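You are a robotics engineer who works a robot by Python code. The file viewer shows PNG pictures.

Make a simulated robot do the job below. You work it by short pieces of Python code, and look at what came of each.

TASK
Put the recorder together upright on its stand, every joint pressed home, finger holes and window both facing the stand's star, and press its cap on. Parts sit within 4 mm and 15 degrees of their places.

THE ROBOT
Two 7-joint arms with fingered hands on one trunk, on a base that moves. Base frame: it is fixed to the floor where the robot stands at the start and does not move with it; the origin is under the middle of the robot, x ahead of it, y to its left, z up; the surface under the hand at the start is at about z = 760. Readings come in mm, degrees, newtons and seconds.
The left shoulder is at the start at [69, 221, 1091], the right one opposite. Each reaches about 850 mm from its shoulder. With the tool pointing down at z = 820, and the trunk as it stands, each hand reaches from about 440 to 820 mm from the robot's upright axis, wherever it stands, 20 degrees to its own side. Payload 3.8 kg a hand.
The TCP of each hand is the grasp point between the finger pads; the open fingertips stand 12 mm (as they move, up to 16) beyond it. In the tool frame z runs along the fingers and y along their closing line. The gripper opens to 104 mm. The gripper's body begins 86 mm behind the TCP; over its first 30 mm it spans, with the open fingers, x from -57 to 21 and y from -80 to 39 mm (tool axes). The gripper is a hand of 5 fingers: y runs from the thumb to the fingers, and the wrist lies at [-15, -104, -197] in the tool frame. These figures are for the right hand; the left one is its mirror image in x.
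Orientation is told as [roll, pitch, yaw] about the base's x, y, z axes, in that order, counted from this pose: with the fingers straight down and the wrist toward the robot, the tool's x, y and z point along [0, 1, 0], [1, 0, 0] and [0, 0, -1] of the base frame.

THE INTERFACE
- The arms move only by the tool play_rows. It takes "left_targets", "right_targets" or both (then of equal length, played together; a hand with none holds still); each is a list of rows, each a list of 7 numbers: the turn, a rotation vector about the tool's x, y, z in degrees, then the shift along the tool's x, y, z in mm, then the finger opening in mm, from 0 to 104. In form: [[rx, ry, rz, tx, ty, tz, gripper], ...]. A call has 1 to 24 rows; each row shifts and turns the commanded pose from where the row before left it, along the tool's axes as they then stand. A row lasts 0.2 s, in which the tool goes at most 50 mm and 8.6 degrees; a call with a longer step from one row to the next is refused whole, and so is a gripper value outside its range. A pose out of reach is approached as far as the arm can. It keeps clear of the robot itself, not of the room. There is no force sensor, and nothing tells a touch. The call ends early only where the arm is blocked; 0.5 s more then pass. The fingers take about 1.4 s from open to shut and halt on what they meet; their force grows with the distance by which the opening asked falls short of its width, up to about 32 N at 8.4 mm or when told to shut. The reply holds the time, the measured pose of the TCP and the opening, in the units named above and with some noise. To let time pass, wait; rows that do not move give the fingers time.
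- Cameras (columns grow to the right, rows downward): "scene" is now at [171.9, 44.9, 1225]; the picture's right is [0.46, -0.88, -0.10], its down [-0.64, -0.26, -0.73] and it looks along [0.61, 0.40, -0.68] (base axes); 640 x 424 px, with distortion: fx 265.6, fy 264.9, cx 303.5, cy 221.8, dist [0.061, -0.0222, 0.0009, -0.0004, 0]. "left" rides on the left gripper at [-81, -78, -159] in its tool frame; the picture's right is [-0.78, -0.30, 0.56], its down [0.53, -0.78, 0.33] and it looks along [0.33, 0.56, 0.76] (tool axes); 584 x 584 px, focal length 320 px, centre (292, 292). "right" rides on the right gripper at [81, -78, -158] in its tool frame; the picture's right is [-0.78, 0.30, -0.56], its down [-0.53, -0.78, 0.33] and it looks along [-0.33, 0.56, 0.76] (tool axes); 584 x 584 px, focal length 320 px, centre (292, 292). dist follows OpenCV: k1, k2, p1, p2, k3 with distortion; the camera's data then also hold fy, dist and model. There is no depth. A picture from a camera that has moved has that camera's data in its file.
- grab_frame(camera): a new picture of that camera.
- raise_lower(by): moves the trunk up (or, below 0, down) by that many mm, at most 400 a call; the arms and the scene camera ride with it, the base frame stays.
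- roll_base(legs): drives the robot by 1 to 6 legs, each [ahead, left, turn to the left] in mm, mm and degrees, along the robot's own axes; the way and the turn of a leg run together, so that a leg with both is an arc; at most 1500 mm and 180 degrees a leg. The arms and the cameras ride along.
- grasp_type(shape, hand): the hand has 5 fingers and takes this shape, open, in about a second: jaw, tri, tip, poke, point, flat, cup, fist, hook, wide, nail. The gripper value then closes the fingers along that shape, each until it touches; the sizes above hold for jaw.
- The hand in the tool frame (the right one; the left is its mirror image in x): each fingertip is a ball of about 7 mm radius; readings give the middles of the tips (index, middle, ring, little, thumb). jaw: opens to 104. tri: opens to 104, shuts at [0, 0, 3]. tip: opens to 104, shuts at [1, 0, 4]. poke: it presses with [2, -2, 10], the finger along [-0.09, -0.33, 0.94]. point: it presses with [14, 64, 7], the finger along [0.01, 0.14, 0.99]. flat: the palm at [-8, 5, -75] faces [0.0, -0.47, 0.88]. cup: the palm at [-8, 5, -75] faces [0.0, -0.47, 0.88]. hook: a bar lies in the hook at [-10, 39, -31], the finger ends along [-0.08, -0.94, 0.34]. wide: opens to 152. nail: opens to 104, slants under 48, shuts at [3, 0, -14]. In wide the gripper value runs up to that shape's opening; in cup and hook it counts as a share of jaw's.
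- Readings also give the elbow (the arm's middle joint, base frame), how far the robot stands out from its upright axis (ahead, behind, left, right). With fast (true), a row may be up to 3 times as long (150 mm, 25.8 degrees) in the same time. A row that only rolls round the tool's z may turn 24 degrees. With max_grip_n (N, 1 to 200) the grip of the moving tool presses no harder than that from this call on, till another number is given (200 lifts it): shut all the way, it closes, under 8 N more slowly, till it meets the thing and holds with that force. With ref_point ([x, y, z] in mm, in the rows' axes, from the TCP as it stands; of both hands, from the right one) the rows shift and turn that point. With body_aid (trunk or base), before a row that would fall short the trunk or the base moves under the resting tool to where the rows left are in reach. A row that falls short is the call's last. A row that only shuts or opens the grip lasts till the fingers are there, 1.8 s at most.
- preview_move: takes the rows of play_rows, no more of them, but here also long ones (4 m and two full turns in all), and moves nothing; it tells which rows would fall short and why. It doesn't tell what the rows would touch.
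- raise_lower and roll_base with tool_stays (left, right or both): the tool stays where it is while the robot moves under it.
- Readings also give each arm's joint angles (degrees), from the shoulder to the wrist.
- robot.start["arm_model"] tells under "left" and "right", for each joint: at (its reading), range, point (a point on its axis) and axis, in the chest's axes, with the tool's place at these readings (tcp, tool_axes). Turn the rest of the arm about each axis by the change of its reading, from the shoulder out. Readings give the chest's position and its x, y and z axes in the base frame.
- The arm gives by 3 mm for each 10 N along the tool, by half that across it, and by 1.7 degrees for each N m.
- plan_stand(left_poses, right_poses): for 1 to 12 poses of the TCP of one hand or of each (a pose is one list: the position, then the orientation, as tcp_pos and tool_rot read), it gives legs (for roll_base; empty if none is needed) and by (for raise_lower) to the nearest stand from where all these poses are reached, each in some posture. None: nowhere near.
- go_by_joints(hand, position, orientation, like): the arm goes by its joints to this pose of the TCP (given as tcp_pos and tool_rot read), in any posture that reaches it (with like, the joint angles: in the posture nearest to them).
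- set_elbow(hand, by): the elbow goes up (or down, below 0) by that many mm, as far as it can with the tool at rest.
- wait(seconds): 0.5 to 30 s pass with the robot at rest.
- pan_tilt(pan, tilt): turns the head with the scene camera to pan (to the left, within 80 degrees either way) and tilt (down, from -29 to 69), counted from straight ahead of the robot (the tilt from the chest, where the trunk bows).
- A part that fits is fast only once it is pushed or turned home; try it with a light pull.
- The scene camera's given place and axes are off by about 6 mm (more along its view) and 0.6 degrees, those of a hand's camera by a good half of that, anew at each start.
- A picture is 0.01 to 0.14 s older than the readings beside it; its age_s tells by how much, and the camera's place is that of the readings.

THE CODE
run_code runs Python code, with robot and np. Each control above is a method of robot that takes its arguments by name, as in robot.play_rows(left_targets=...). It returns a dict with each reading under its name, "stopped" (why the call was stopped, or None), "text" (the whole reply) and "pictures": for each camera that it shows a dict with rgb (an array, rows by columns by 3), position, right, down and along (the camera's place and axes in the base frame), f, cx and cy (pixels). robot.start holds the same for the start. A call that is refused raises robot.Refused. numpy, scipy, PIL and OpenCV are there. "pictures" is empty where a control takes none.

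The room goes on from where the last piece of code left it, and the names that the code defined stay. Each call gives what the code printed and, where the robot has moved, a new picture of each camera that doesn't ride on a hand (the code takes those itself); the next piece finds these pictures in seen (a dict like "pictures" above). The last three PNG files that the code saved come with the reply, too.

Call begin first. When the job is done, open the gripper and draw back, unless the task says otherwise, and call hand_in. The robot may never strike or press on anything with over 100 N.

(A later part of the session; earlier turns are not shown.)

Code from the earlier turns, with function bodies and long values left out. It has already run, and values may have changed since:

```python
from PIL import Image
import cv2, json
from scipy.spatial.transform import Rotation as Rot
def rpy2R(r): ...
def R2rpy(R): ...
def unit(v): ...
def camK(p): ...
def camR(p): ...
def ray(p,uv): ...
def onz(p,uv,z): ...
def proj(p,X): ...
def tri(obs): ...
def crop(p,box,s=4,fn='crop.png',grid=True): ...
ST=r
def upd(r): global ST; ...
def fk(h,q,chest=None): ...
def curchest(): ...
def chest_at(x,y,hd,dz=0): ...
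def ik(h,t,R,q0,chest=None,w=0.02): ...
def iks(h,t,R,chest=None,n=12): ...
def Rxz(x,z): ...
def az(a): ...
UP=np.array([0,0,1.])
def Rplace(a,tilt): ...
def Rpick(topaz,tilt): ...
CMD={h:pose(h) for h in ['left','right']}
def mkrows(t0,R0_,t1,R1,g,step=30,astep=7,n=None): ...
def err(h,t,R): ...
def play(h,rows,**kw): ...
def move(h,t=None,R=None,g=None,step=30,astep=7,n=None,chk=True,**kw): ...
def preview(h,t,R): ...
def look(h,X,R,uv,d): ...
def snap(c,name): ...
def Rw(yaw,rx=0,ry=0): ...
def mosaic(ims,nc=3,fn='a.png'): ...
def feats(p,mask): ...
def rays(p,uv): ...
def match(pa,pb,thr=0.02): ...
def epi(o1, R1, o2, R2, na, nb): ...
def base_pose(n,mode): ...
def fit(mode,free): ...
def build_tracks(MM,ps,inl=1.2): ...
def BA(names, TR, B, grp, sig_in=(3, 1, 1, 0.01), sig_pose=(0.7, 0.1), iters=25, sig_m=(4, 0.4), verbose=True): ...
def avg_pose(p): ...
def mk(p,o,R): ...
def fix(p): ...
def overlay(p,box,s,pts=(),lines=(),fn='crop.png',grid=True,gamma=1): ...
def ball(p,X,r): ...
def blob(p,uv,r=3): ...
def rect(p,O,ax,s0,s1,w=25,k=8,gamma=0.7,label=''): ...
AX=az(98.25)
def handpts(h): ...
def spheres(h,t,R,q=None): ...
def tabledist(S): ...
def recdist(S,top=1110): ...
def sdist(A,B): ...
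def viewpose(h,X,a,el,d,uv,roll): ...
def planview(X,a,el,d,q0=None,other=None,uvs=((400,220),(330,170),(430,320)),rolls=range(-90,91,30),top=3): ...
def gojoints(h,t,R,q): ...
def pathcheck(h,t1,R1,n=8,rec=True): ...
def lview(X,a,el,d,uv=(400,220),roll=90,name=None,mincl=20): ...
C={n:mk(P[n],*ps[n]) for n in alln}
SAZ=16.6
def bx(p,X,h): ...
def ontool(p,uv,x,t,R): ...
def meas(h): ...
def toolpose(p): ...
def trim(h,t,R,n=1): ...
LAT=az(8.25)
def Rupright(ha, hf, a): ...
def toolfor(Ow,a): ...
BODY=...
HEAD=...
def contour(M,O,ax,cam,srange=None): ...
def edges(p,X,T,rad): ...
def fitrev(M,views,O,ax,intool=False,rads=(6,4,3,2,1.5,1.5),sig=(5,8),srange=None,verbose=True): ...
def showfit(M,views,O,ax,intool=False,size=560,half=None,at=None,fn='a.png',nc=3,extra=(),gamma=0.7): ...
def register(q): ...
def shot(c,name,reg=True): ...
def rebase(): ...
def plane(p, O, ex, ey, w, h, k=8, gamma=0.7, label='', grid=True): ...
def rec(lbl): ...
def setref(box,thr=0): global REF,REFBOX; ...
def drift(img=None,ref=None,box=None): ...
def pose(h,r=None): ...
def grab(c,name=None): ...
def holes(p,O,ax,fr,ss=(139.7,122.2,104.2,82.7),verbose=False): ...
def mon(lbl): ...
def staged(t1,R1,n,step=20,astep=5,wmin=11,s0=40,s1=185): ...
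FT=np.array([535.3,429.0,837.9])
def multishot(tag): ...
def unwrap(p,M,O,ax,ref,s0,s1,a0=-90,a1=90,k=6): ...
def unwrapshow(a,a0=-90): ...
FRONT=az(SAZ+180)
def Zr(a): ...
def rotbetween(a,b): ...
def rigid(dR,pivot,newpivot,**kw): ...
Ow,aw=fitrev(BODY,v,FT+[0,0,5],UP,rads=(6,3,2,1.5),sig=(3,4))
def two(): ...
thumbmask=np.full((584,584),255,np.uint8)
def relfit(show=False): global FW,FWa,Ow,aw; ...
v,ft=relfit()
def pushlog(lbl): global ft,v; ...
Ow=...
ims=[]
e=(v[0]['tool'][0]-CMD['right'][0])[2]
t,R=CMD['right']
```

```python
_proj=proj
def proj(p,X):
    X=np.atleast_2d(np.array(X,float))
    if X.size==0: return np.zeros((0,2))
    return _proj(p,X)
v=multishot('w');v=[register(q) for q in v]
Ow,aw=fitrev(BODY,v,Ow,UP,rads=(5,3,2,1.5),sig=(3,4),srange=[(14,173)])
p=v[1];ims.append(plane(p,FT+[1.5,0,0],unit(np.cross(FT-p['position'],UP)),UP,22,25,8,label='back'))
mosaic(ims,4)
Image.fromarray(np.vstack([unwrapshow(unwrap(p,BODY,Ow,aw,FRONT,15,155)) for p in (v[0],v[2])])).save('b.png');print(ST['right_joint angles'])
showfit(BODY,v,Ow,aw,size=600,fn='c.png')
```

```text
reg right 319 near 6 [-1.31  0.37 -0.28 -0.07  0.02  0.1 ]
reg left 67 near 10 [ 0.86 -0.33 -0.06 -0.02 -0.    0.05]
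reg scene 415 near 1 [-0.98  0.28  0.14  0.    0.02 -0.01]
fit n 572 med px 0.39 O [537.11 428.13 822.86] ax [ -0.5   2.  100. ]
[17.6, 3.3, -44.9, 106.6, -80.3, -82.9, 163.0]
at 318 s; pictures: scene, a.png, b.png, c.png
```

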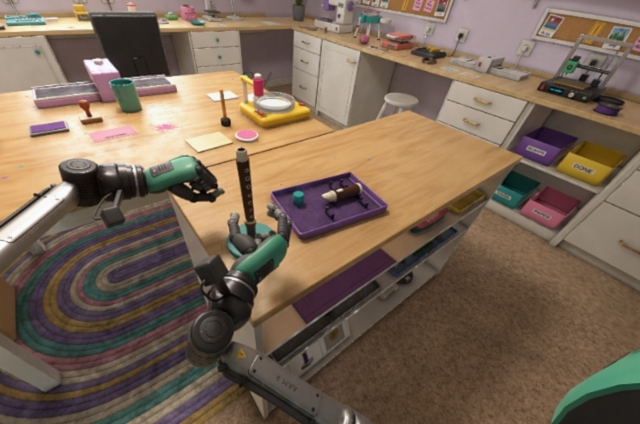

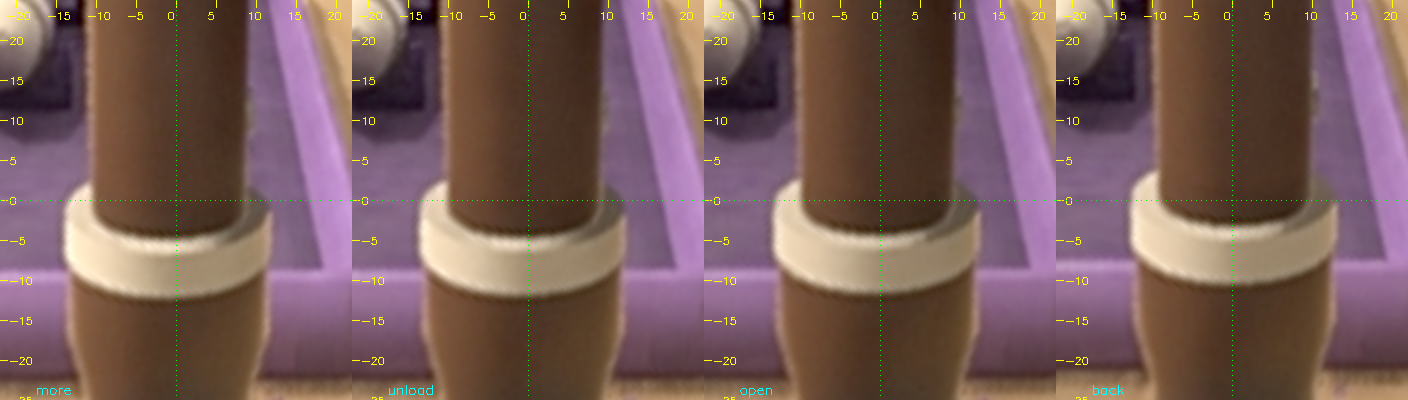

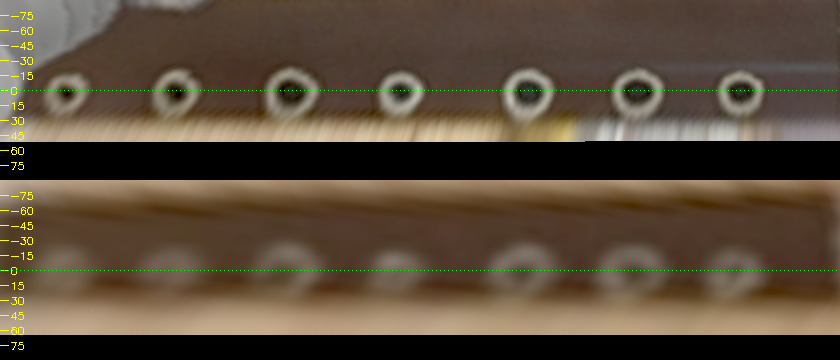

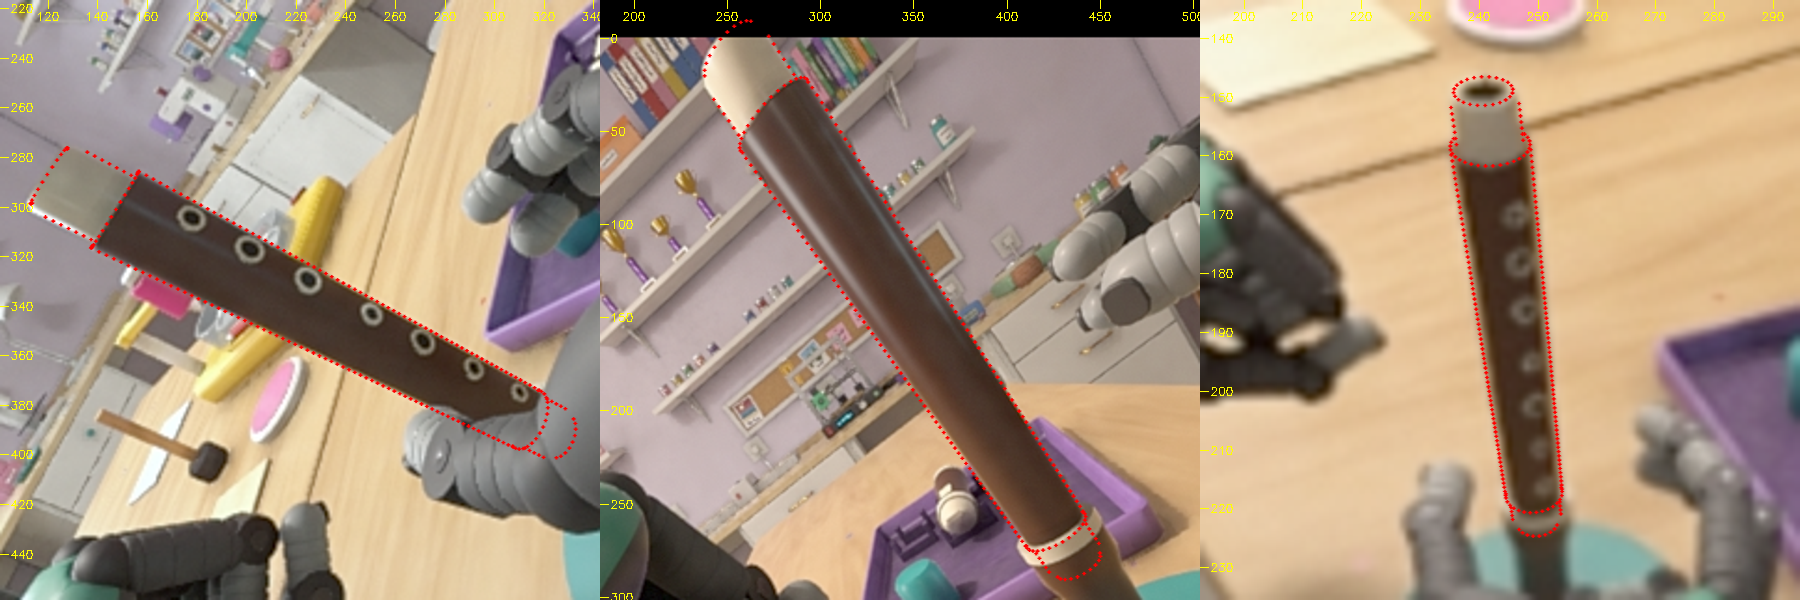

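```python
t,R=CMD['right'];move('right',t-R[:,2]*20,R,step=15,chk=False);move('right',t-R[:,2]*20+[10,-110,20],R,step=25,chk=False)
rebase()
t=np.array([570,230,920.]);R=Rpick(98.25,0);print(pathcheck('right',t,R),preview('right',t,R)['text'][:60])
move('right',t,R)
print(ST['right_joint angles'])
c,Cc=curchest()
for dz in [0,100]:
  for a in [0,15,30]:
    for z in [1025]:
        q,e=ik('right',np.array([533,429,z]),Rplace(a,0),np.array([24,0,-41,101,-77,-80,150.]),(c+[0,0,dz],Cc),w=0.01);print(dz,a,z,np.round(q),round(e,1))
  for yaw in [-30,0,30,60]:
    for tl in [0]:
        q,e=ik('right',np.array([535,429,1100.]),Rw(yaw),np.array([70,40,-30,100,40,-90,0.]),(c+[0,0,dz],Cc),w=0.01);print(dz,'cap down',yaw,np.round(q),round(e,1))
```

```text
(array([102.08,  88.54, 186.91]), np.float64(0.007823439397214495), array([ 67.95,  52.4 , -39.89,  94.57,  57.56, -77.47,  19.84])) every row is in reach
right fingertips at the last pose, as 
[68.9, 52.8, -41.1, 94.5, 58.1, -76.9, 20.3]
0 0 1025 [ 32.  -7. -38. 109. -75. -83. 141.] 0.0
0 15 1025 [ 29.   3. -36. 120. -58. -73. 137.] 0.0
0 30 1025 [ 28.  17. -33. 127. -37. -64. 136.] 0.0
0 cap down -30 [ 114.   22.  -72.   84.   59. -112.   79.] 0.0
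0 cap down 0 [  93.   19.  -41.   90.   43. -112.   42.] 0.0
0 cap down 30 [  88.   18.  -30.   88.   52. -106.   12.] 0.0
0 cap down 60 [  89.   16.  -27.   76.   67. -106.  -17.] 0.0
100 0 1025 [ 25.  -2. -41. 101. -78. -81. 157.] 0.0
100 15 1025 [ 21.   8. -39. 112. -66. -67. 155.] 0.0
100 30 1025 [ 19.  20. -36. 119. -51. -54. 153.] 0.0
100 cap down -30 [  96.   24.  -65.   93.   45. -112.   81.] 0.0
100 cap down 0 [  73.   17.  -35.  100.   29. -109.   39.] 0.0
100 cap down 30 [ 73.  22. -32.  97.  49. -98.  13.] 0.0
100 cap down 60 [ 75.  21. -29.  86.  66. -98. -18.] 0.0
at 324 s; pictures: scene
```

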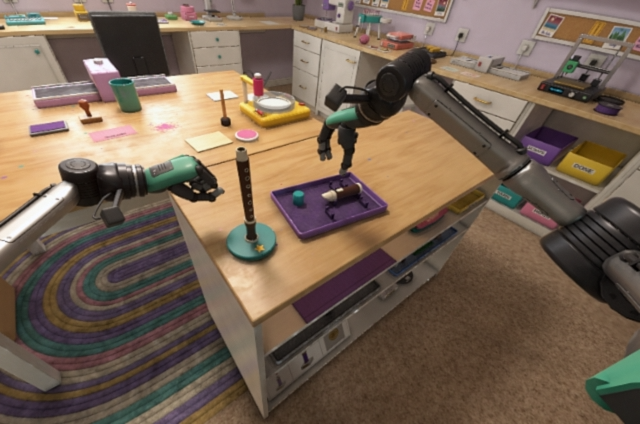

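```python
WO=np.array([0.9,-0.1,0.]);rebase()
HD=np.array([633.3,100.7,786.2])
Rh=Rot.from_rotvec(-AX*np.radians(4)).as_matrix()@Rpick(98.25,0)
GH=HD+AX*46;th_=GH-Rh@np.array([0,0,3.5])
print(preview('right',th_,Rh)['text'])
move('right',th_+[0,0,80],Rh,g=40,max_grip_n=18);move('right',th_+[0,0,25],Rh,step=12);trim('right',th_+[0,0,25],Rh)
p=lview(GH,108,14,520,(420,290),90);print(p is None)
pl=shot('left','HP0l');pr=shot('right','HP0');t,R=pr['tool'];print(t-CMD['right'][0])
mosaic([rect(p,HD,AX,-10,135,22,6) for p in [pr,C['T2'],C['T1'],C['B2']]],2)
Image.fromarray(plane(pl,GH+[0,0,10],-LAT,UP,58,42,8)).save('b.png')
```

```text
every row is in reach
right fingertips at the last pose, as now bent (base frame): [[655.0, 159.0, 788.0], [658.0, 141.0, 788.0], [618.0, 119.0, 844.0], [618.0, 108.0, 851.0], [592.0, 141.0, 785.0]]
trim err [ 0.43  0.26 -0.82] [-0.09 -0.14 -0.2 ]
False
reg left 48 near 16 [ 0.1  -0.72 -0.26 -0.09 -0.03 -0.01]
reg right 120 near 41 [ 0.85 -0.35 -0.06 -0.05  0.    0.09]
[ 1.59 -0.   -1.27]
at 331 s; pictures: scene, a.png, b.png
```

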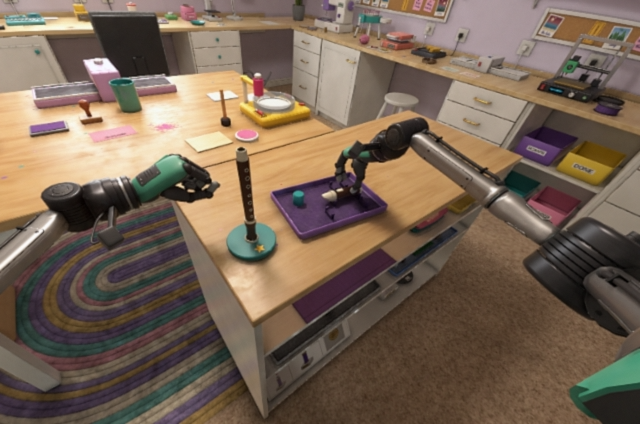

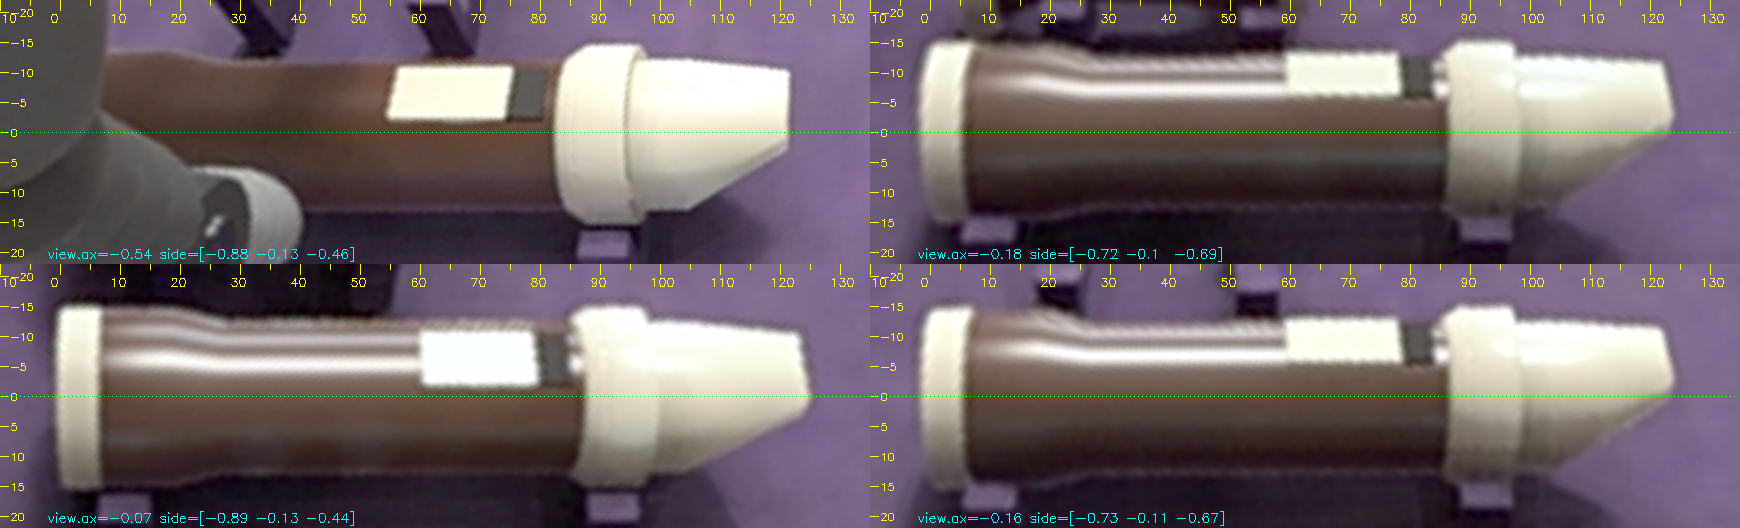

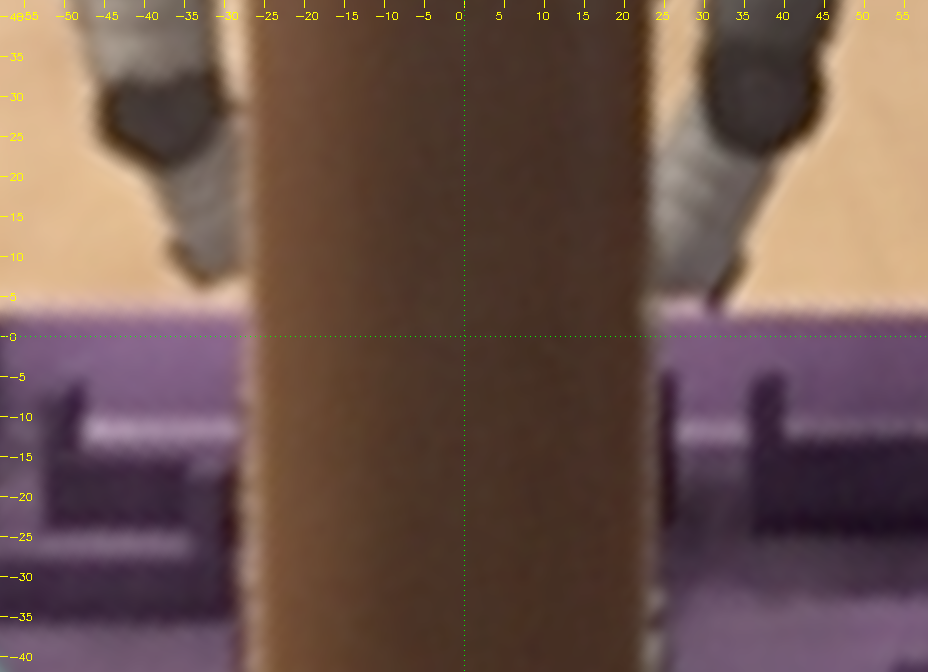

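```python
HEAD['prof']=[(0,15),(6.5,15),(6.6,14.4),(19,14.2),(27,12.3),(85,12.2),(85.1,13),(89,15),(97,15),(97.1,12.3),(104,12.2)];HEAD['circ']=[(0,15),(6.6,15),(85.5,13),(97,15)]
Rh=Rot.from_rotvec(-AX*np.radians(7)).as_matrix()@Rpick(98.25,0)
GH=HD+AX*44;th_=GH-Rh@np.array([0,0,3.5])
CMD['right']=(CMD['right'][0]+[1.0,0,-0.9],CMD['right'][1])
move('right',th_-Rh[:,2]*22,Rh,g=33);move('right',th_,Rh,step=5)
pr=shot('right','HP1');t,R=pr['tool'];tm,Rm=meas('right');print('axis in tool',R.T@(GH-t),Rm.T@(GH-tm),R.T@AX,ST['right_fingertips'])
d=(R.T@(GH-t)+Rm.T@(GH-tm))/2-[0,0,3.5];d[0]=0
if np.linalg.norm(d)>0.5: move('right',CMD['right'][0]+Rh@d,Rh)
pr=shot('right','HP2');t,R=pr['tool'];print('axis in tool',R.T@(GH-t))
HO_,HA_=R.T@(HD-t),R.T@AX;HF_=R.T@unit(UP+LAT*0.03)
ims=[]
def mon(lbl):
    p=fix(snap('right','tmp'));t,R=meas('right');p['tool']=(t,R)
    print(lbl,ST['time_s'],ST['right_grip_width'],np.array(ST['right_fingertips'])[[0,1,4]].ravel())
    ims.append(rect(p,R@HO_+t,R@HA_,10,135,24,5,label=lbl))
mon('open');move('right',g=0,max_grip_n=18);mon('closed');t0=CMD['right'][0].copy()
move('right',t0+[0,0,4],Rh,step=2);mon('lift');robot.wait(seconds=8);mon('8s')
mosaic(ims,2)
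```

```text
reg right 114 near 29 [ 0.62 -0.34 -0.44  0.01 -0.06  0.05]
axis in tool [-0.07 -1.69  3.44] [-0.41 -0.95  3.87] [ 1. -0. -0.] [[8.1, 22.8, 3.9], [-9.4, 23.7, 5.3], [-25.1, -6.8, -55.1], [-36.9, -8.5, -62.4], [-0.4, -24.2, 3.0]]
reg right 114 near 31 [1.06 0.3  0.46 0.06 0.01 0.02]
axis in tool [-0.44 -0.89  3.04]
open 334.9 32.0 [  9.4  24.2   3.5  -9.4  23.7   5.3  -0.4 -24.2   3. ]
closed 336.5 19.6 [  7.6  15.1   4.1  -9.1  15.    3.2   0.1 -18.4   1.6]
lift 337.8 19.6 [  7.6  15.1   4.1  -9.1  15.    3.2   0.1 -18.4   1.6]
8s 346.3 19.1 [  8.6  14.7   4.8  -9.1  15.    3.2   0.1 -18.4   1.6]
at 346 s; pictures: scene, a.png
```

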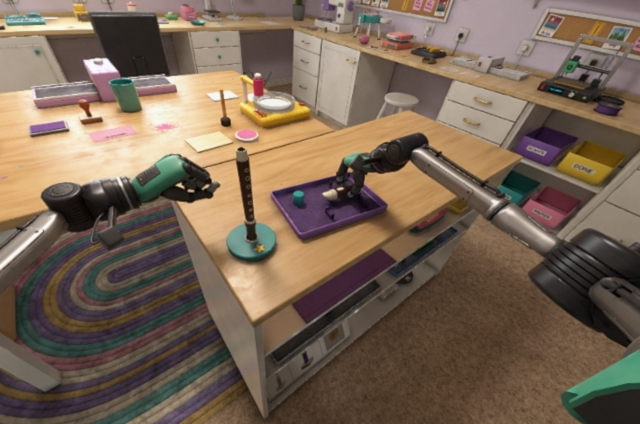

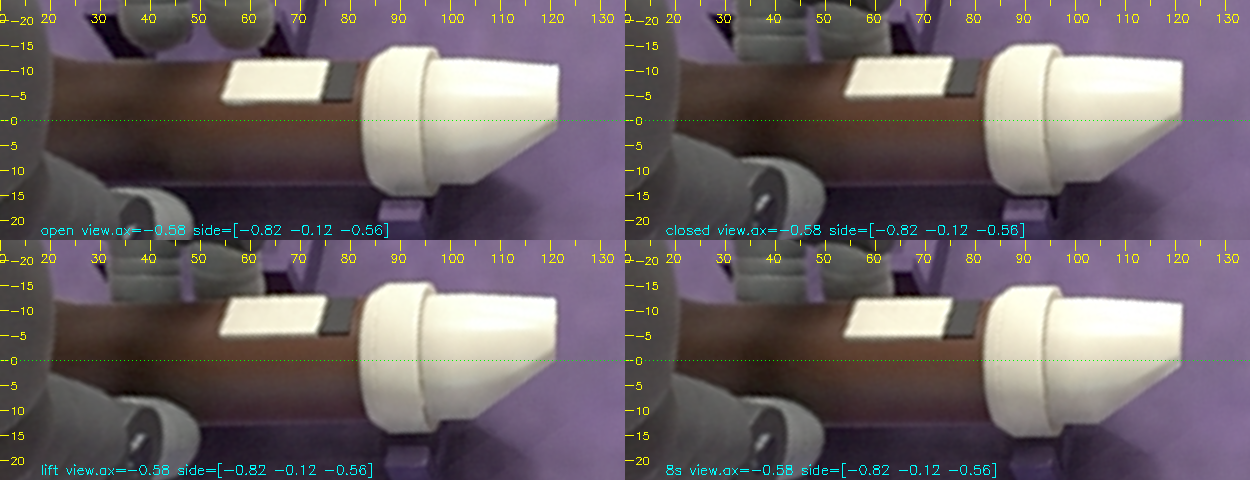

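```python
ims=[]
ok=staged(t0+[0,0,30],Rh,1,step=6,s0=10,s1=135,wmin=15)
if ok: ok=staged(t0+[-20,30,80],Rh,1,step=12,s0=10,s1=135,wmin=15)
t,R=toolfor([570,290,890],SAZ);pc=pathcheck('right',t,R);pv=preview('right',t,R)['text'][:200];print(t,pc,pv)
if ok and pc[0].min()>30 and 'every row' in pv: ok=staged(t,R,6,s0=10,s1=135,wmin=15)
mosaic(ims,3)
```

```text
1 19.1 [  8.6  14.7   4.8  -9.1  15.    3.2   0.1 -18.4   1.6] [ 60.  52. -40.  76.  60. -53.   4.]
1 19.1 [  8.6  14.7   4.8  -9.1  15.    3.2   0.1 -18.4   1.6] [ 61.  55. -39.  87.  58. -60.  12.]
[567.11 288.7  934.44] (array([103.65,  78.83, 158.27]), np.float64(0.014138364724845677), array([ 12.43, -20.  ,  -1.03, 113.3 , -67.34, -31.  , 131.32])) every row is in reach
right fingertips at the last pose, as now bent (base frame): [[572.0, 275.0, 944.0], [571.0, 275.0, 926.0], [501.0, 285.0, 909.0], [495.0, 285.0, 897.0], [565.0, 307.0, 935.0]]
1 19.1 [  9.3  14.6   3.4  -9.1  15.    3.2   0.1 -18.4   1.6] [ 50.  61. -34.  98.  52. -48.  36.]
2 19.7 [  9.3  14.6   3.4  -9.1  15.    3.2   0.1 -18.4   1.6] [ 36.  61. -25. 107.  33. -40.  66.]
3 19.7 [  9.3  14.6   3.4  -9.1  15.    3.2   0.1 -18.4   1.6] [ 23.  49. -13. 114.  10. -42.  88.]
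4 19.7 [  9.3  14.6   3.4  -9.1  15.    3.2  -1.1 -17.9   1.7] [ 16.  30.  -8. 117. -14. -44. 102.]
5 19.7 [  9.3  14.6   3.4  -9.1  15.    3.2  -1.1 -17.9   1.7] [ 14.  11.  -8. 118. -38. -43. 118.]
6 19.2 [  8.   15.    4.6  -9.1  15.    3.2   0.1 -18.3   2.3] [ 17.   9. -18. 114. -59. -56. 148.]
at 361 s; pictures: scene, a.png
```

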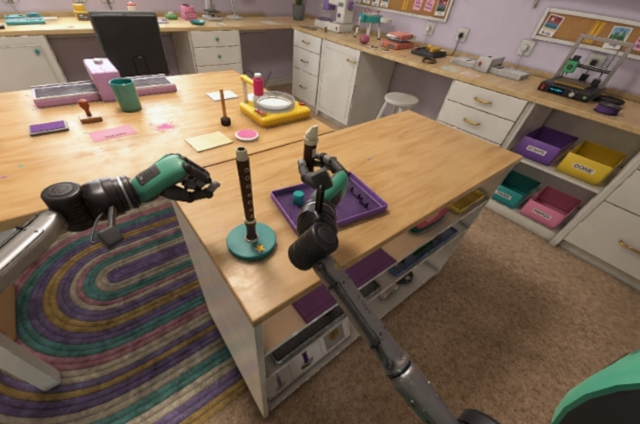

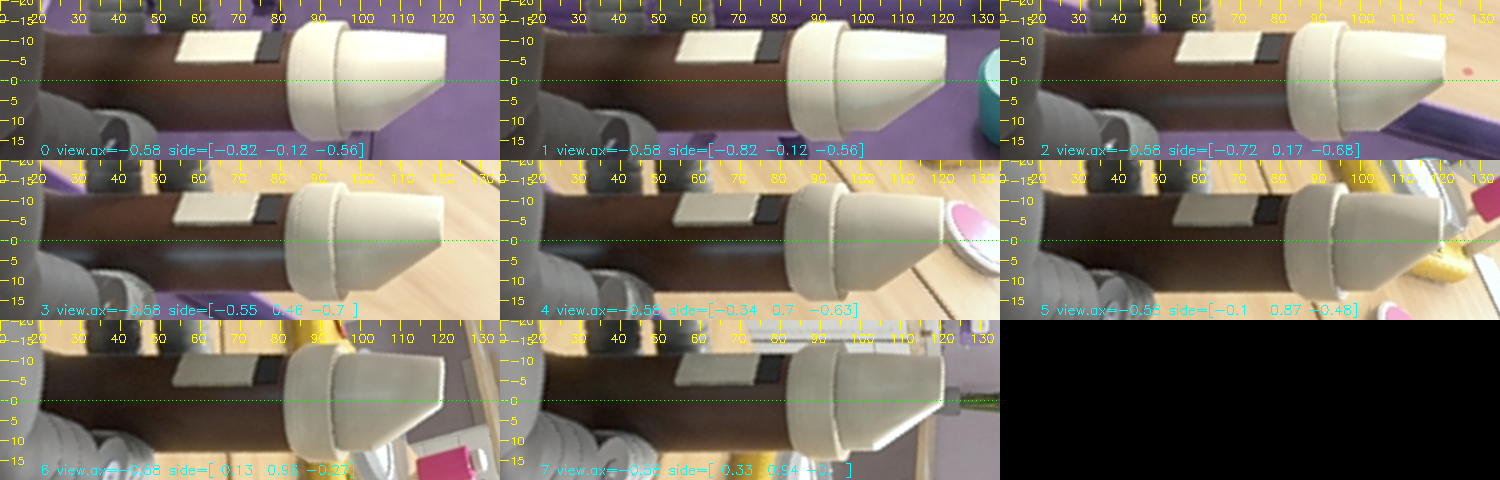

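```python
BT=np.array([536.2,431.6,995.8])
for a in [95,100,105,110]:
    p=lview(BT+[0,0,0],a,5,210,(400,220),90,mincl=25)
    if p is not None: print('view',a,ST['left_joint angles']);break
t,R=toolfor([570,300,1020],SAZ);move('right',t,R,step=20)
t,R=toolfor(BT+[0,0,20],SAZ);pc=pathcheck('right',t,R);print(pc)
if pc[0][2]>20:
    move('right',t,R,step=15)
    v=multishot('a');v=[register(q) for q in v];t,R=v[0]['tool'];v[0]['mask']=thumbmask
    Hw,ha=fitrev(HEAD,v,R@HO_+t,R@HA_,rads=(5,3,2,1.5),sig=(2,4))
    Ow,aw=fitrev(BODY,v,Ow,aw,rads=(4,3,2,1.5),sig=(2,2),srange=[(14,173)]);print(Ow+173*aw)
    showfit(HEAD,v,Hw,ha,size=600,at=BT+[0,0,50],half=95,extra=[(BODY,Ow,aw)])
    print(ST['right_joint angles'])
```

```text
view 95 [80.6, 15.1, -51.1, 43.9, 135.0, -63.4, -82.1]
(array([168.27, -25.48,  77.93]), np.float64(0.0006295638688191513), array([ 36.61,  -0.6 , -39.06, 116.28, -62.36, -83.37, 135.38]))
reg right 319 near 14 [-0.12  0.85  1.8  -0.05  0.1   0.02]
reg left 54 near 19 [ 1.47 -0.12 -0.12 -0.04  0.01  0.04]
reg scene 357 near 3 [-0.34  0.22  0.35 -0.    0.03 -0.01]
fit n 429 med px 0.32 O [ 536.96  431.89 1013.66] ax [  0.    1.9 100. ]
fit n 399 med px 0.38 O [536.76 426.91 823.41] ax [ -0.4   2.9 100. ]
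[536.05 431.9  996.34]
[43.2, 7.0, -44.7, 116.4, -56.0, -91.2, 140.0]
at 367 s; pictures: scene, a.png
```

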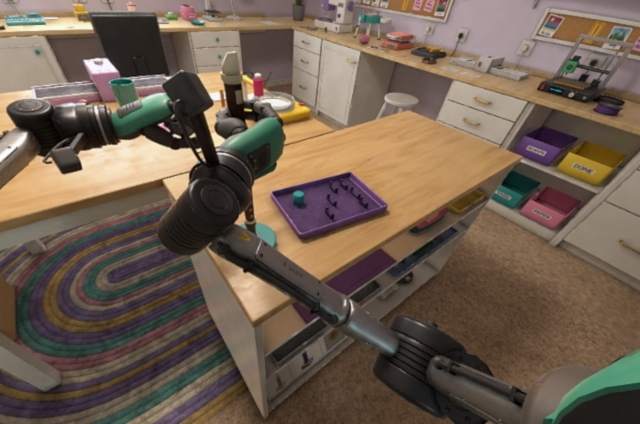

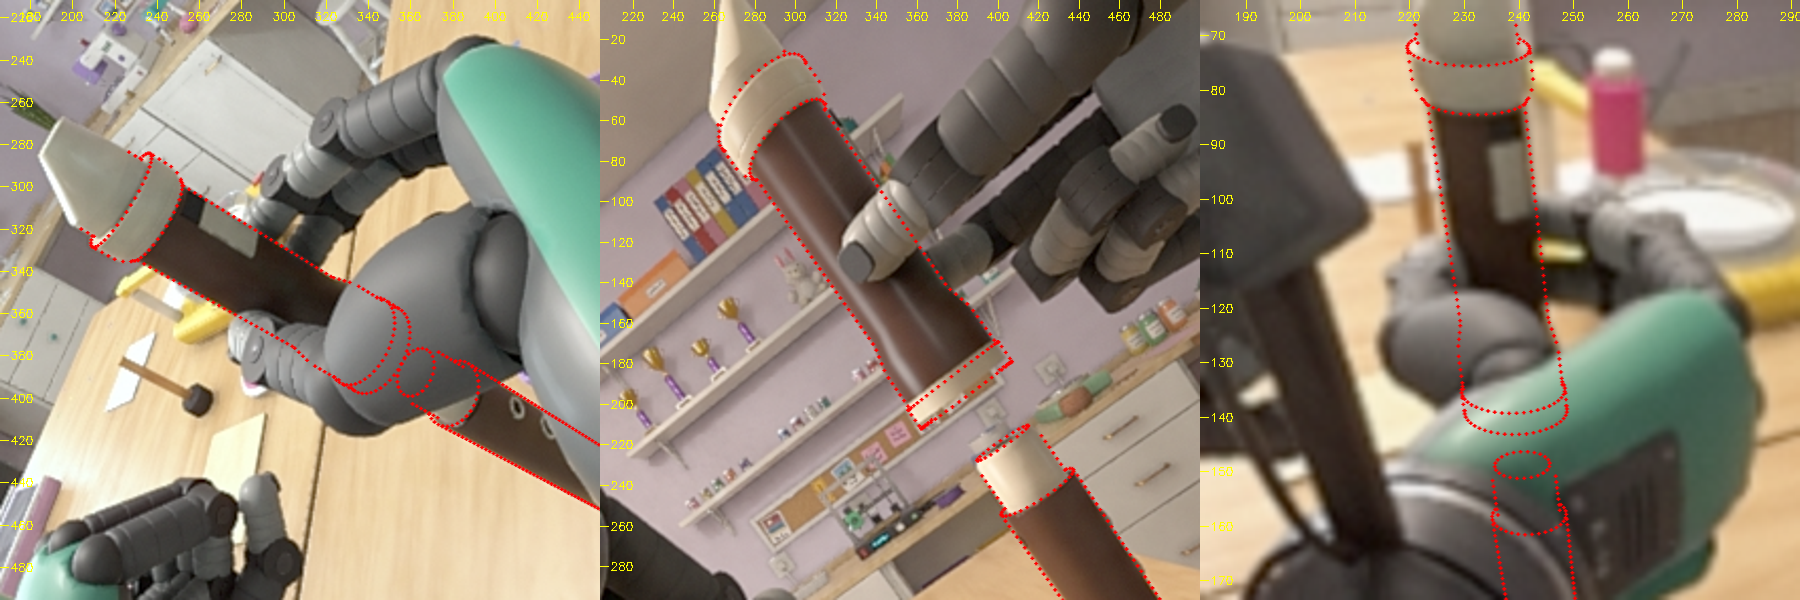

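```python
LEFTFIX=v[1]
thumbmask=np.full((584,584),255,np.uint8)
cv2.fillPoly(thumbmask,[np.array([(268,352),(316,356),(322,345),(340,318),(400,300),(584,300),(584,584),(480,495),(440,432),(412,394),(372,412),(330,422),(300,404),(266,388)],np.int32)],0)
BS1=173
def relfit2():
    global Ow,aw,Hw,ha
    v=two();v[0]['mask']=thumbmask
    Hw,ha=fitrev(HEAD,v,Hw,ha,rads=(5,3,2,1.5),sig=(3,4),verbose=False)
    Ow,aw=fitrev(BODY,v,Ow,aw,rads=(3,2,1.5),sig=(2,1),verbose=False,srange=[(20,BS1)])
    bt=Ow+173*aw;print(ST['time_s'],'mouth-top',Hw-bt,'lean',ha[:2]*57.3,aw[:2]*57.3,'body top',bt,'w',ST['right_grip_width'],'tool err',v[0]['tool'][0]-CMD['right'][0])
    return v,bt
rigid(Zr(-3),Hw,Ow+173*aw+[0,0,5],step=6);Hw=Ow+173*aw+[0,0,5]
for i in range(2):
    v,bt=relfit2();d=bt-Hw+[0,0,3]
    if i==0: move('right',CMD['right'][0]+d);Hw=Hw+d
mosaic([plane(p,bt+[0,0,10],unit(np.cross(FT-p['position'],UP)),UP,30,75,5) for p in v],2)
```

```text
368.9 mouth-top [-0.06  1.63  6.83] lean [-0.8   0.22] [-0.19  1.22] body top [536.19 430.49 995.96] w 18.4 tool err [-1.94  0.08  0.19]
369.9 mouth-top [-0.01  0.3   2.34] lean [-0.79  0.32] [-0.2   1.23] body top [536.14 431.2  996.13] w 18.4 tool err [-1.63  1.05 -0.32]
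at 370 s; pictures: scene, a.png
```

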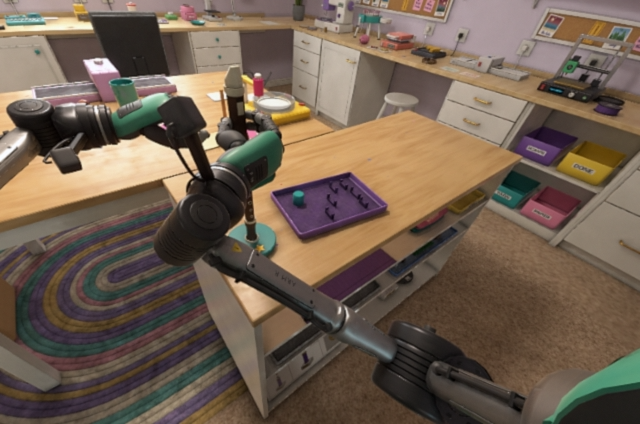

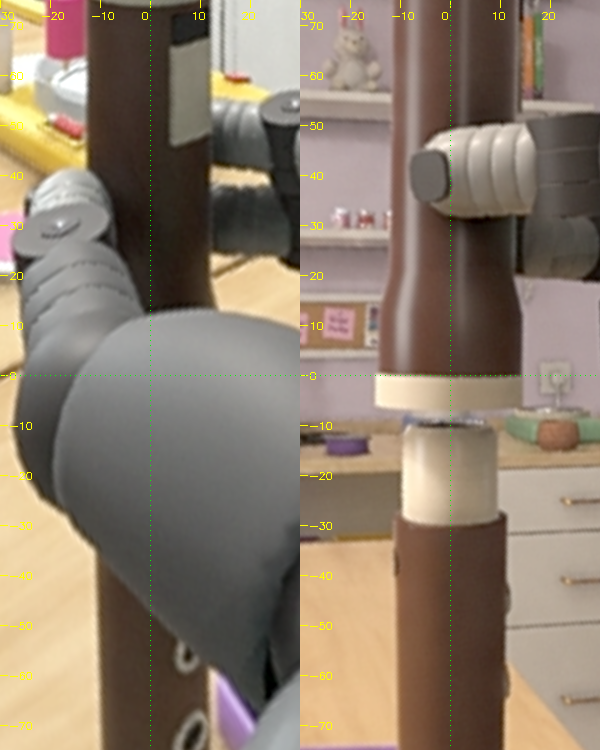

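```python
ims=[]
def pushlog2(lbl):
    global v,bt
    v,bt=relfit2();t,R=v[0]['tool']
    print('    in hand',R.T@(Hw+44*ha-t),'tips',np.array(ST['right_fingertips'])[[0,1,4]].ravel())
    p=v[1];ims.append(plane(p,BT+[0,0,-12],unit(np.cross(FT-p['position'],UP)),UP,22,25,8,label=lbl))
    return (v[0]['tool'][0]-CMD['right'][0])[2]
BS1=157
v,bt=relfit2();d=bt-Hw
if np.linalg.norm(d[:2])<1.3:
    dd=np.array([d[0]*0.7,d[1]*0.7,d[2]-4]);move('right',CMD['right'][0]+dd,step=4,chk=False);Hw=Hw+dd;e=pushlog2('in')
    for i in range(3):
        if e>2.5 or np.linalg.norm(ha[:2])*57.3>3 or np.linalg.norm(aw[:2])*57.3>2.2: break
        move('right',CMD['right'][0]+[0,-0.2,-2],step=2,chk=False);Hw=Hw+[0,0,-1.5];e=pushlog2(str(i))
mosaic(ims,4)
```

```text
370.4 mouth-top [0.24 0.28 2.44] lean [-0.78  0.31] [-0.37  1.28] body top [535.88 431.22 996.11] w 18.4 tool err [-1.63  1.05 -0.22]
371.8 mouth-top [ 0.26  0.25 -3.74] lean [-0.9   0.34] [-0.35  1.25] body top [535.91 431.36 996.17] w 18.4 tool err [-1.72  1.43  0.01]
    in hand [-1.25 -1.33  5.13] tips [  9.4  14.6   4.6  -9.1  15.    3.2  -0.5 -19.4   2.7]
372.9 mouth-top [-0.19 -0.39 -5.86] lean [-0.83  0.33] [-0.4  1.2] body top [535.8  431.06 996.11] w 18.4 tool err [-2.45  0.88  0.1 ]
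    in hand [-1.52 -1.11  5.33] tips [  9.4  14.6   4.6  -9.1  15.    3.2  -0.5 -19.4   2.7]
374.2 mouth-top [ 0.09 -0.22 -6.7 ] lean [-0.86 -0.39] [-0.36  1.13] body top [535.9  429.84 995.82] w 18.4 tool err [-2.83 -0.44  0.84]
    in hand [-1.4  -0.96  6.06] tips [  9.4  14.6   4.6  -9.1  15.    3.2  -0.5 -19.4   2.7]
375.5 mouth-top [ 0.15 -0.23 -7.59] lean [-1.14 -0.61] [-0.31  1.17] body top [536.33 429.78 995.85] w 18.5 tool err [-1.62 -0.62  1.23]
    in hand [-0.65 -1.19  5.14] tips [  9.4  14.6   4.6  -9.1  15.    3.2  -0.5 -19.4   2.7]
at 376 s; pictures: scene, a.png
```

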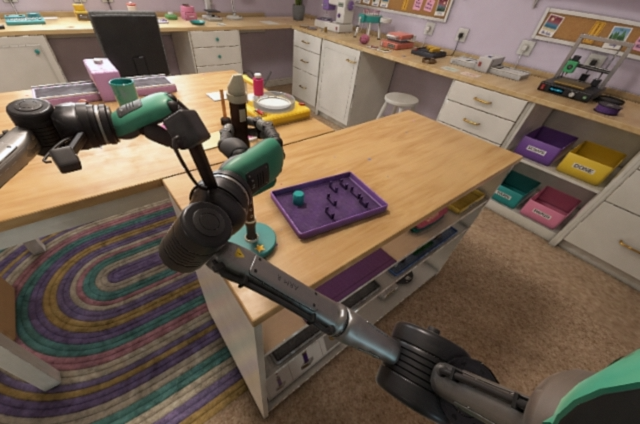

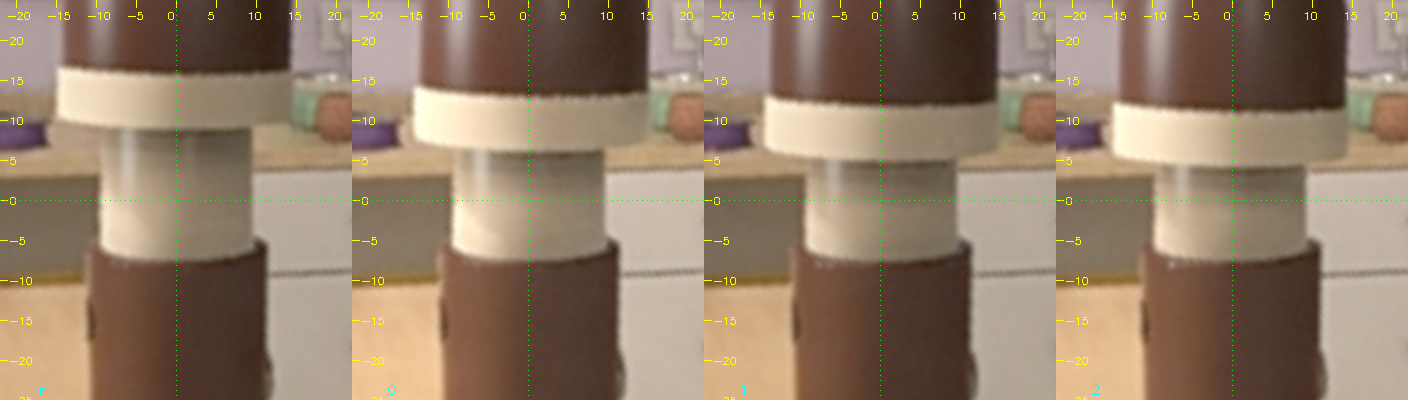

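```python
ims=[]
rigid(rotbetween(ha,[0,0.003,1]),Hw,Hw,chk=False);ha=unit([0,0.003,1])
for i in range(6):
    move('right',CMD['right'][0]+[0,0,-2],step=2,chk=False);Hw=Hw+[0,0,-1.2];e=pushlog2(str(i))
    if e>4.5 or np.linalg.norm(ha[:2])*57.3>3 or np.linalg.norm(aw[:2])*57.3>2.2: break
mosaic(ims,3)
```

```text
377.0 mouth-top [ 0.13 -0.32 -9.16] lean [-0.23  0.46] [-0.34  1.26] body top [536.27 431.01 995.99] w 18.5 tool err [-1.56  0.69  1.81]
    in hand [-0.62 -1.27  4.86] tips [  9.4  14.6   4.6  -9.1  15.    3.2  -0.5 -19.4   2.7]
378.0 mouth-top [  0.14  -0.33 -11.4 ] lean [-0.12  0.09] [-0.34  1.34] body top [536.21 430.62 995.83] w 18.5 tool err [-1.97  0.22  1.45]
    in hand [-0.67 -1.03  5.29] tips [  9.4  14.6   4.6  -9.1  15.    3.2  -0.5 -19.4   2.7]
379.0 mouth-top [ -0.02  -0.1  -12.98] lean [-0.11 -0.13] [-0.31  1.24] body top [536.31 430.68 995.83] w 18.5 tool err [-1.08 -0.01  1.82]
    in hand [-0.62 -1.46  4.37] tips [  9.4  14.6   4.6  -9.1  15.    3.2   0.7 -17.8   2.7]
379.9 mouth-top [  0.2   -0.36 -13.53] lean [-0.8  -0.03] [-0.39  1.16] body top [536.26 429.86 995.68] w 19.4 tool err [-2.95  0.12  3.02]
    in hand [-0.52 -0.19  5.77] tips [  9.9  16.2   3.   -8.6  15.5   3.7   1.  -17.5   2.6]
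380.8 mouth-top [  0.23  -0.21 -14.61] lean [-1.2  -0.22] [-0.55  0.98] body top [536.01 430.1  995.64] w 19.8 tool err [-2.98  0.25  2.99]
    in hand [ 0.35 -0.34  5.28] tips [  9.9  16.2   3.   -8.6  15.5   3.7   1.  -17.5   2.6]
381.7 mouth-top [  0.24  -0.23 -14.94] lean [-1.06 -0.2 ] [-0.47  1.01] body top [536.44 429.88 995.3 ] w 19.6 tool err [-3.41  0.46  4.61]
    in hand [0.06 0.17 6.21] tips [  9.9  16.2   3.   -8.8  15.3   4.2   1.5 -17.9   3.2]
at 382 s; pictures: scene, a.png
```

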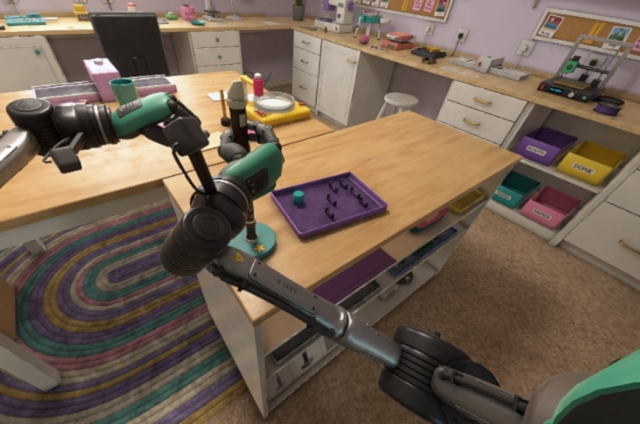

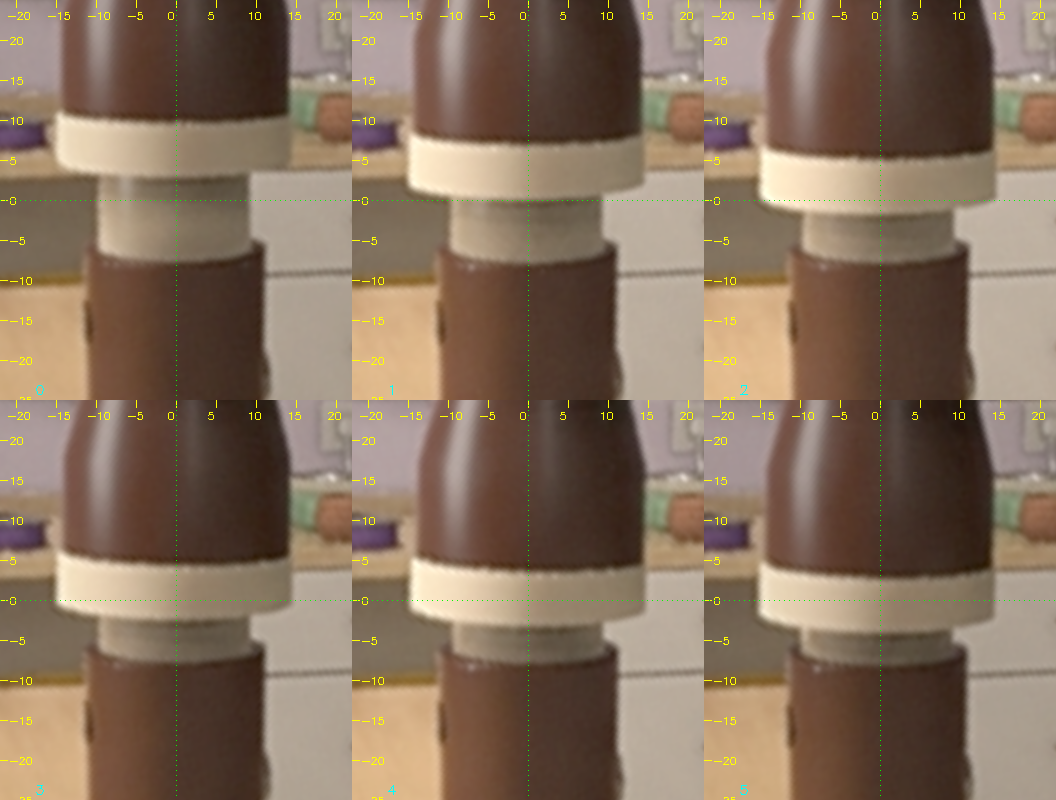

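```python
ims=[]
move('right',CMD['right'][0]+[-0.3,0,0],g=0,max_grip_n=28,chk=False);e=pushlog2('grip')
for i in range(5):
    move('right',CMD['right'][0]+[0,0,-1.5],step=2,chk=False);Hw=Hw+[0,0,-0.8];e=pushlog2(str(i))
    if e>7 or np.linalg.norm(ha[:2])*57.3>3.5 or np.linalg.norm(aw[:2])*57.3>2.2 or (Hw-bt)[2]<-17.6: break
mosaic(ims,3)
```

```text
382.9 mouth-top [  0.22  -0.73 -15.05] lean [-0.57  0.89] [-0.48  0.97] body top [536.29 429.73 995.28] w 16.8 tool err [-2.62  0.43  4.34]
    in hand [ 0.2  -0.07  5.96] tips [ 11.5  14.8   3.9  -8.2  15.    4.    1.5 -17.9   3.2]
383.7 mouth-top [  0.27  -0.59 -15.11] lean [-0.6   0.86] [-0.54  0.92] body top [536.25 429.46 995.31] w 16.8 tool err [-2.63  0.21  5.74]
    in hand [ 0.27 -0.12  5.97] tips [ 11.5  14.8   3.9  -8.2  15.    4.    1.5 -17.9   3.2]
384.6 mouth-top [  0.23  -0.41 -15.64] lean [-1.    0.91] [-0.52  0.77] body top [536.51 429.48 995.28] w 16.8 tool err [-2.48  0.3   6.34]
    in hand [ 0.6  -0.29  5.74] tips [ 11.5  14.8   3.9  -8.2  15.    4.    1.5 -17.9   3.2]
385.8 mouth-top [  0.7   -0.54 -18.23] lean [-1.04  1.14] [-0.66  0.85] body top [536.13 429.26 994.48] w 16.7 tool err [-2.48  0.09  4.35]
    in hand [ 0.71 -0.34  5.78] tips [ 11.5  14.8   3.9  -8.2  15.    4.    1.5 -17.9   3.2]
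at 386 s; pictures: scene, a.png
```

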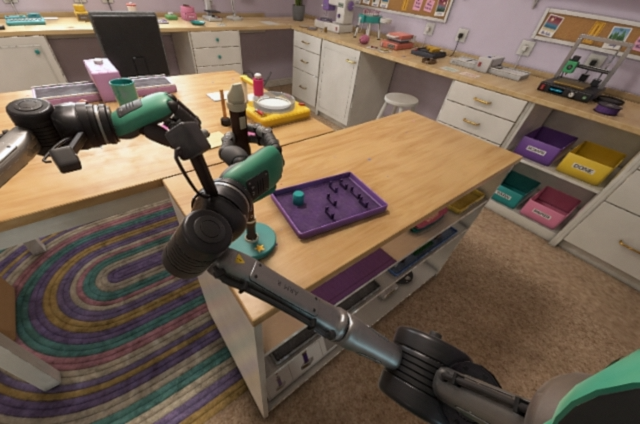

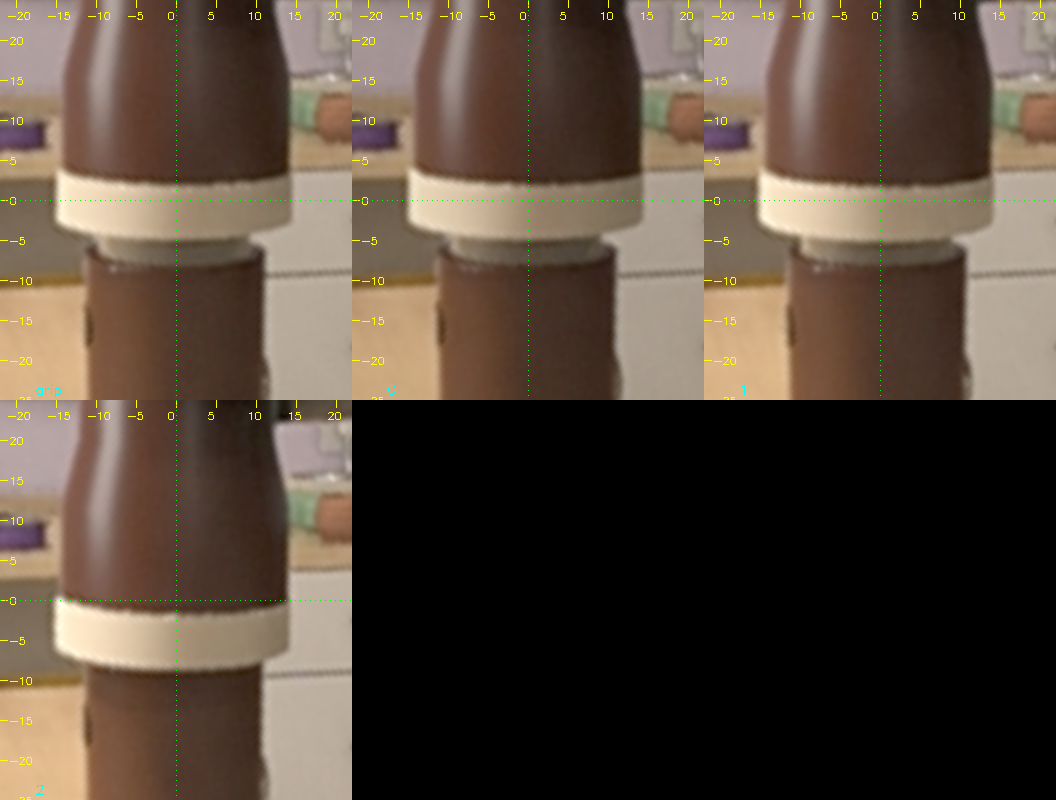

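```python
ims=[];full=[]
def colview(lbl):
    p=v[1];full.append(plane(p,np.array([536.5,429,890.]),unit(np.cross(FT-p['position'],UP)),UP,30,125,4,label=lbl))
move('right',CMD['right'][0]+[0,0,-1.5],step=2,chk=False);e=pushlog2('more');colview('more')
move('right',CMD['right'][0]+[-0.5,0,3],step=1.5,chk=False);e=pushlog2('half')
move('right',CMD['right'][0]+[0,0,max(e,0)+1.0],g=0,step=1.5,chk=False,max_grip_n=18);e=pushlog2('unload');colview('unload')
move('right',CMD['right'][0]+[0,0,2.5],step=1.5,chk=False);e=pushlog2('pull');colview('pull')
mosaic(ims,4);mosaic(full,3,'b.png')
```

```text
386.7 mouth-top [  0.77  -0.82 -17.79] lean [-1.08  1.4 ] [-0.66  0.97] body top [536.32 429.03 993.72] w 16.7 tool err [-3.07  0.18  5.2 ]
    in hand [1.03 0.14 6.58] tips [ 11.5  14.8   3.9  -8.2  15.    4.    1.5 -17.9   3.2]
388.0 mouth-top [  0.72  -1.38 -17.78] lean [-0.73  1.47] [-0.77  0.85] body top [535.42 429.77 994.04] w 16.6 tool err [-2.25  0.4   3.46]
    in hand [0.11 0.05 5.59] tips [ 11.5  14.8   3.9  -8.2  15.    4.    1.5 -17.9   3.2]
389.4 mouth-top [  0.84  -0.82 -17.74] lean [-1.37  1.56] [-0.42  0.95] body top [536.18 428.73 994.43] w 16.6 tool err [-1.19 -1.17  0.32]
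    in hand [-0.75 -1.19  5.03] tips [  8.8  14.9   4.1  -8.6  15.2   3.6   0.3 -18.9   3.1]
390.5 mouth-top [  0.61  -0.51 -18.85] lean [-0.7   1.13] [-0.53  1.  ] body top [535.72 429.54 996.51] w 16.6 tool err [-1.66 -0.43 -1.13]
    in hand [-0.8  -1.2   5.32] tips [  8.8  14.9   4.1  -8.3  15.4   3.9   0.4 -18.8   2.8]
at 391 s; pictures: scene, a.png, b.png
```

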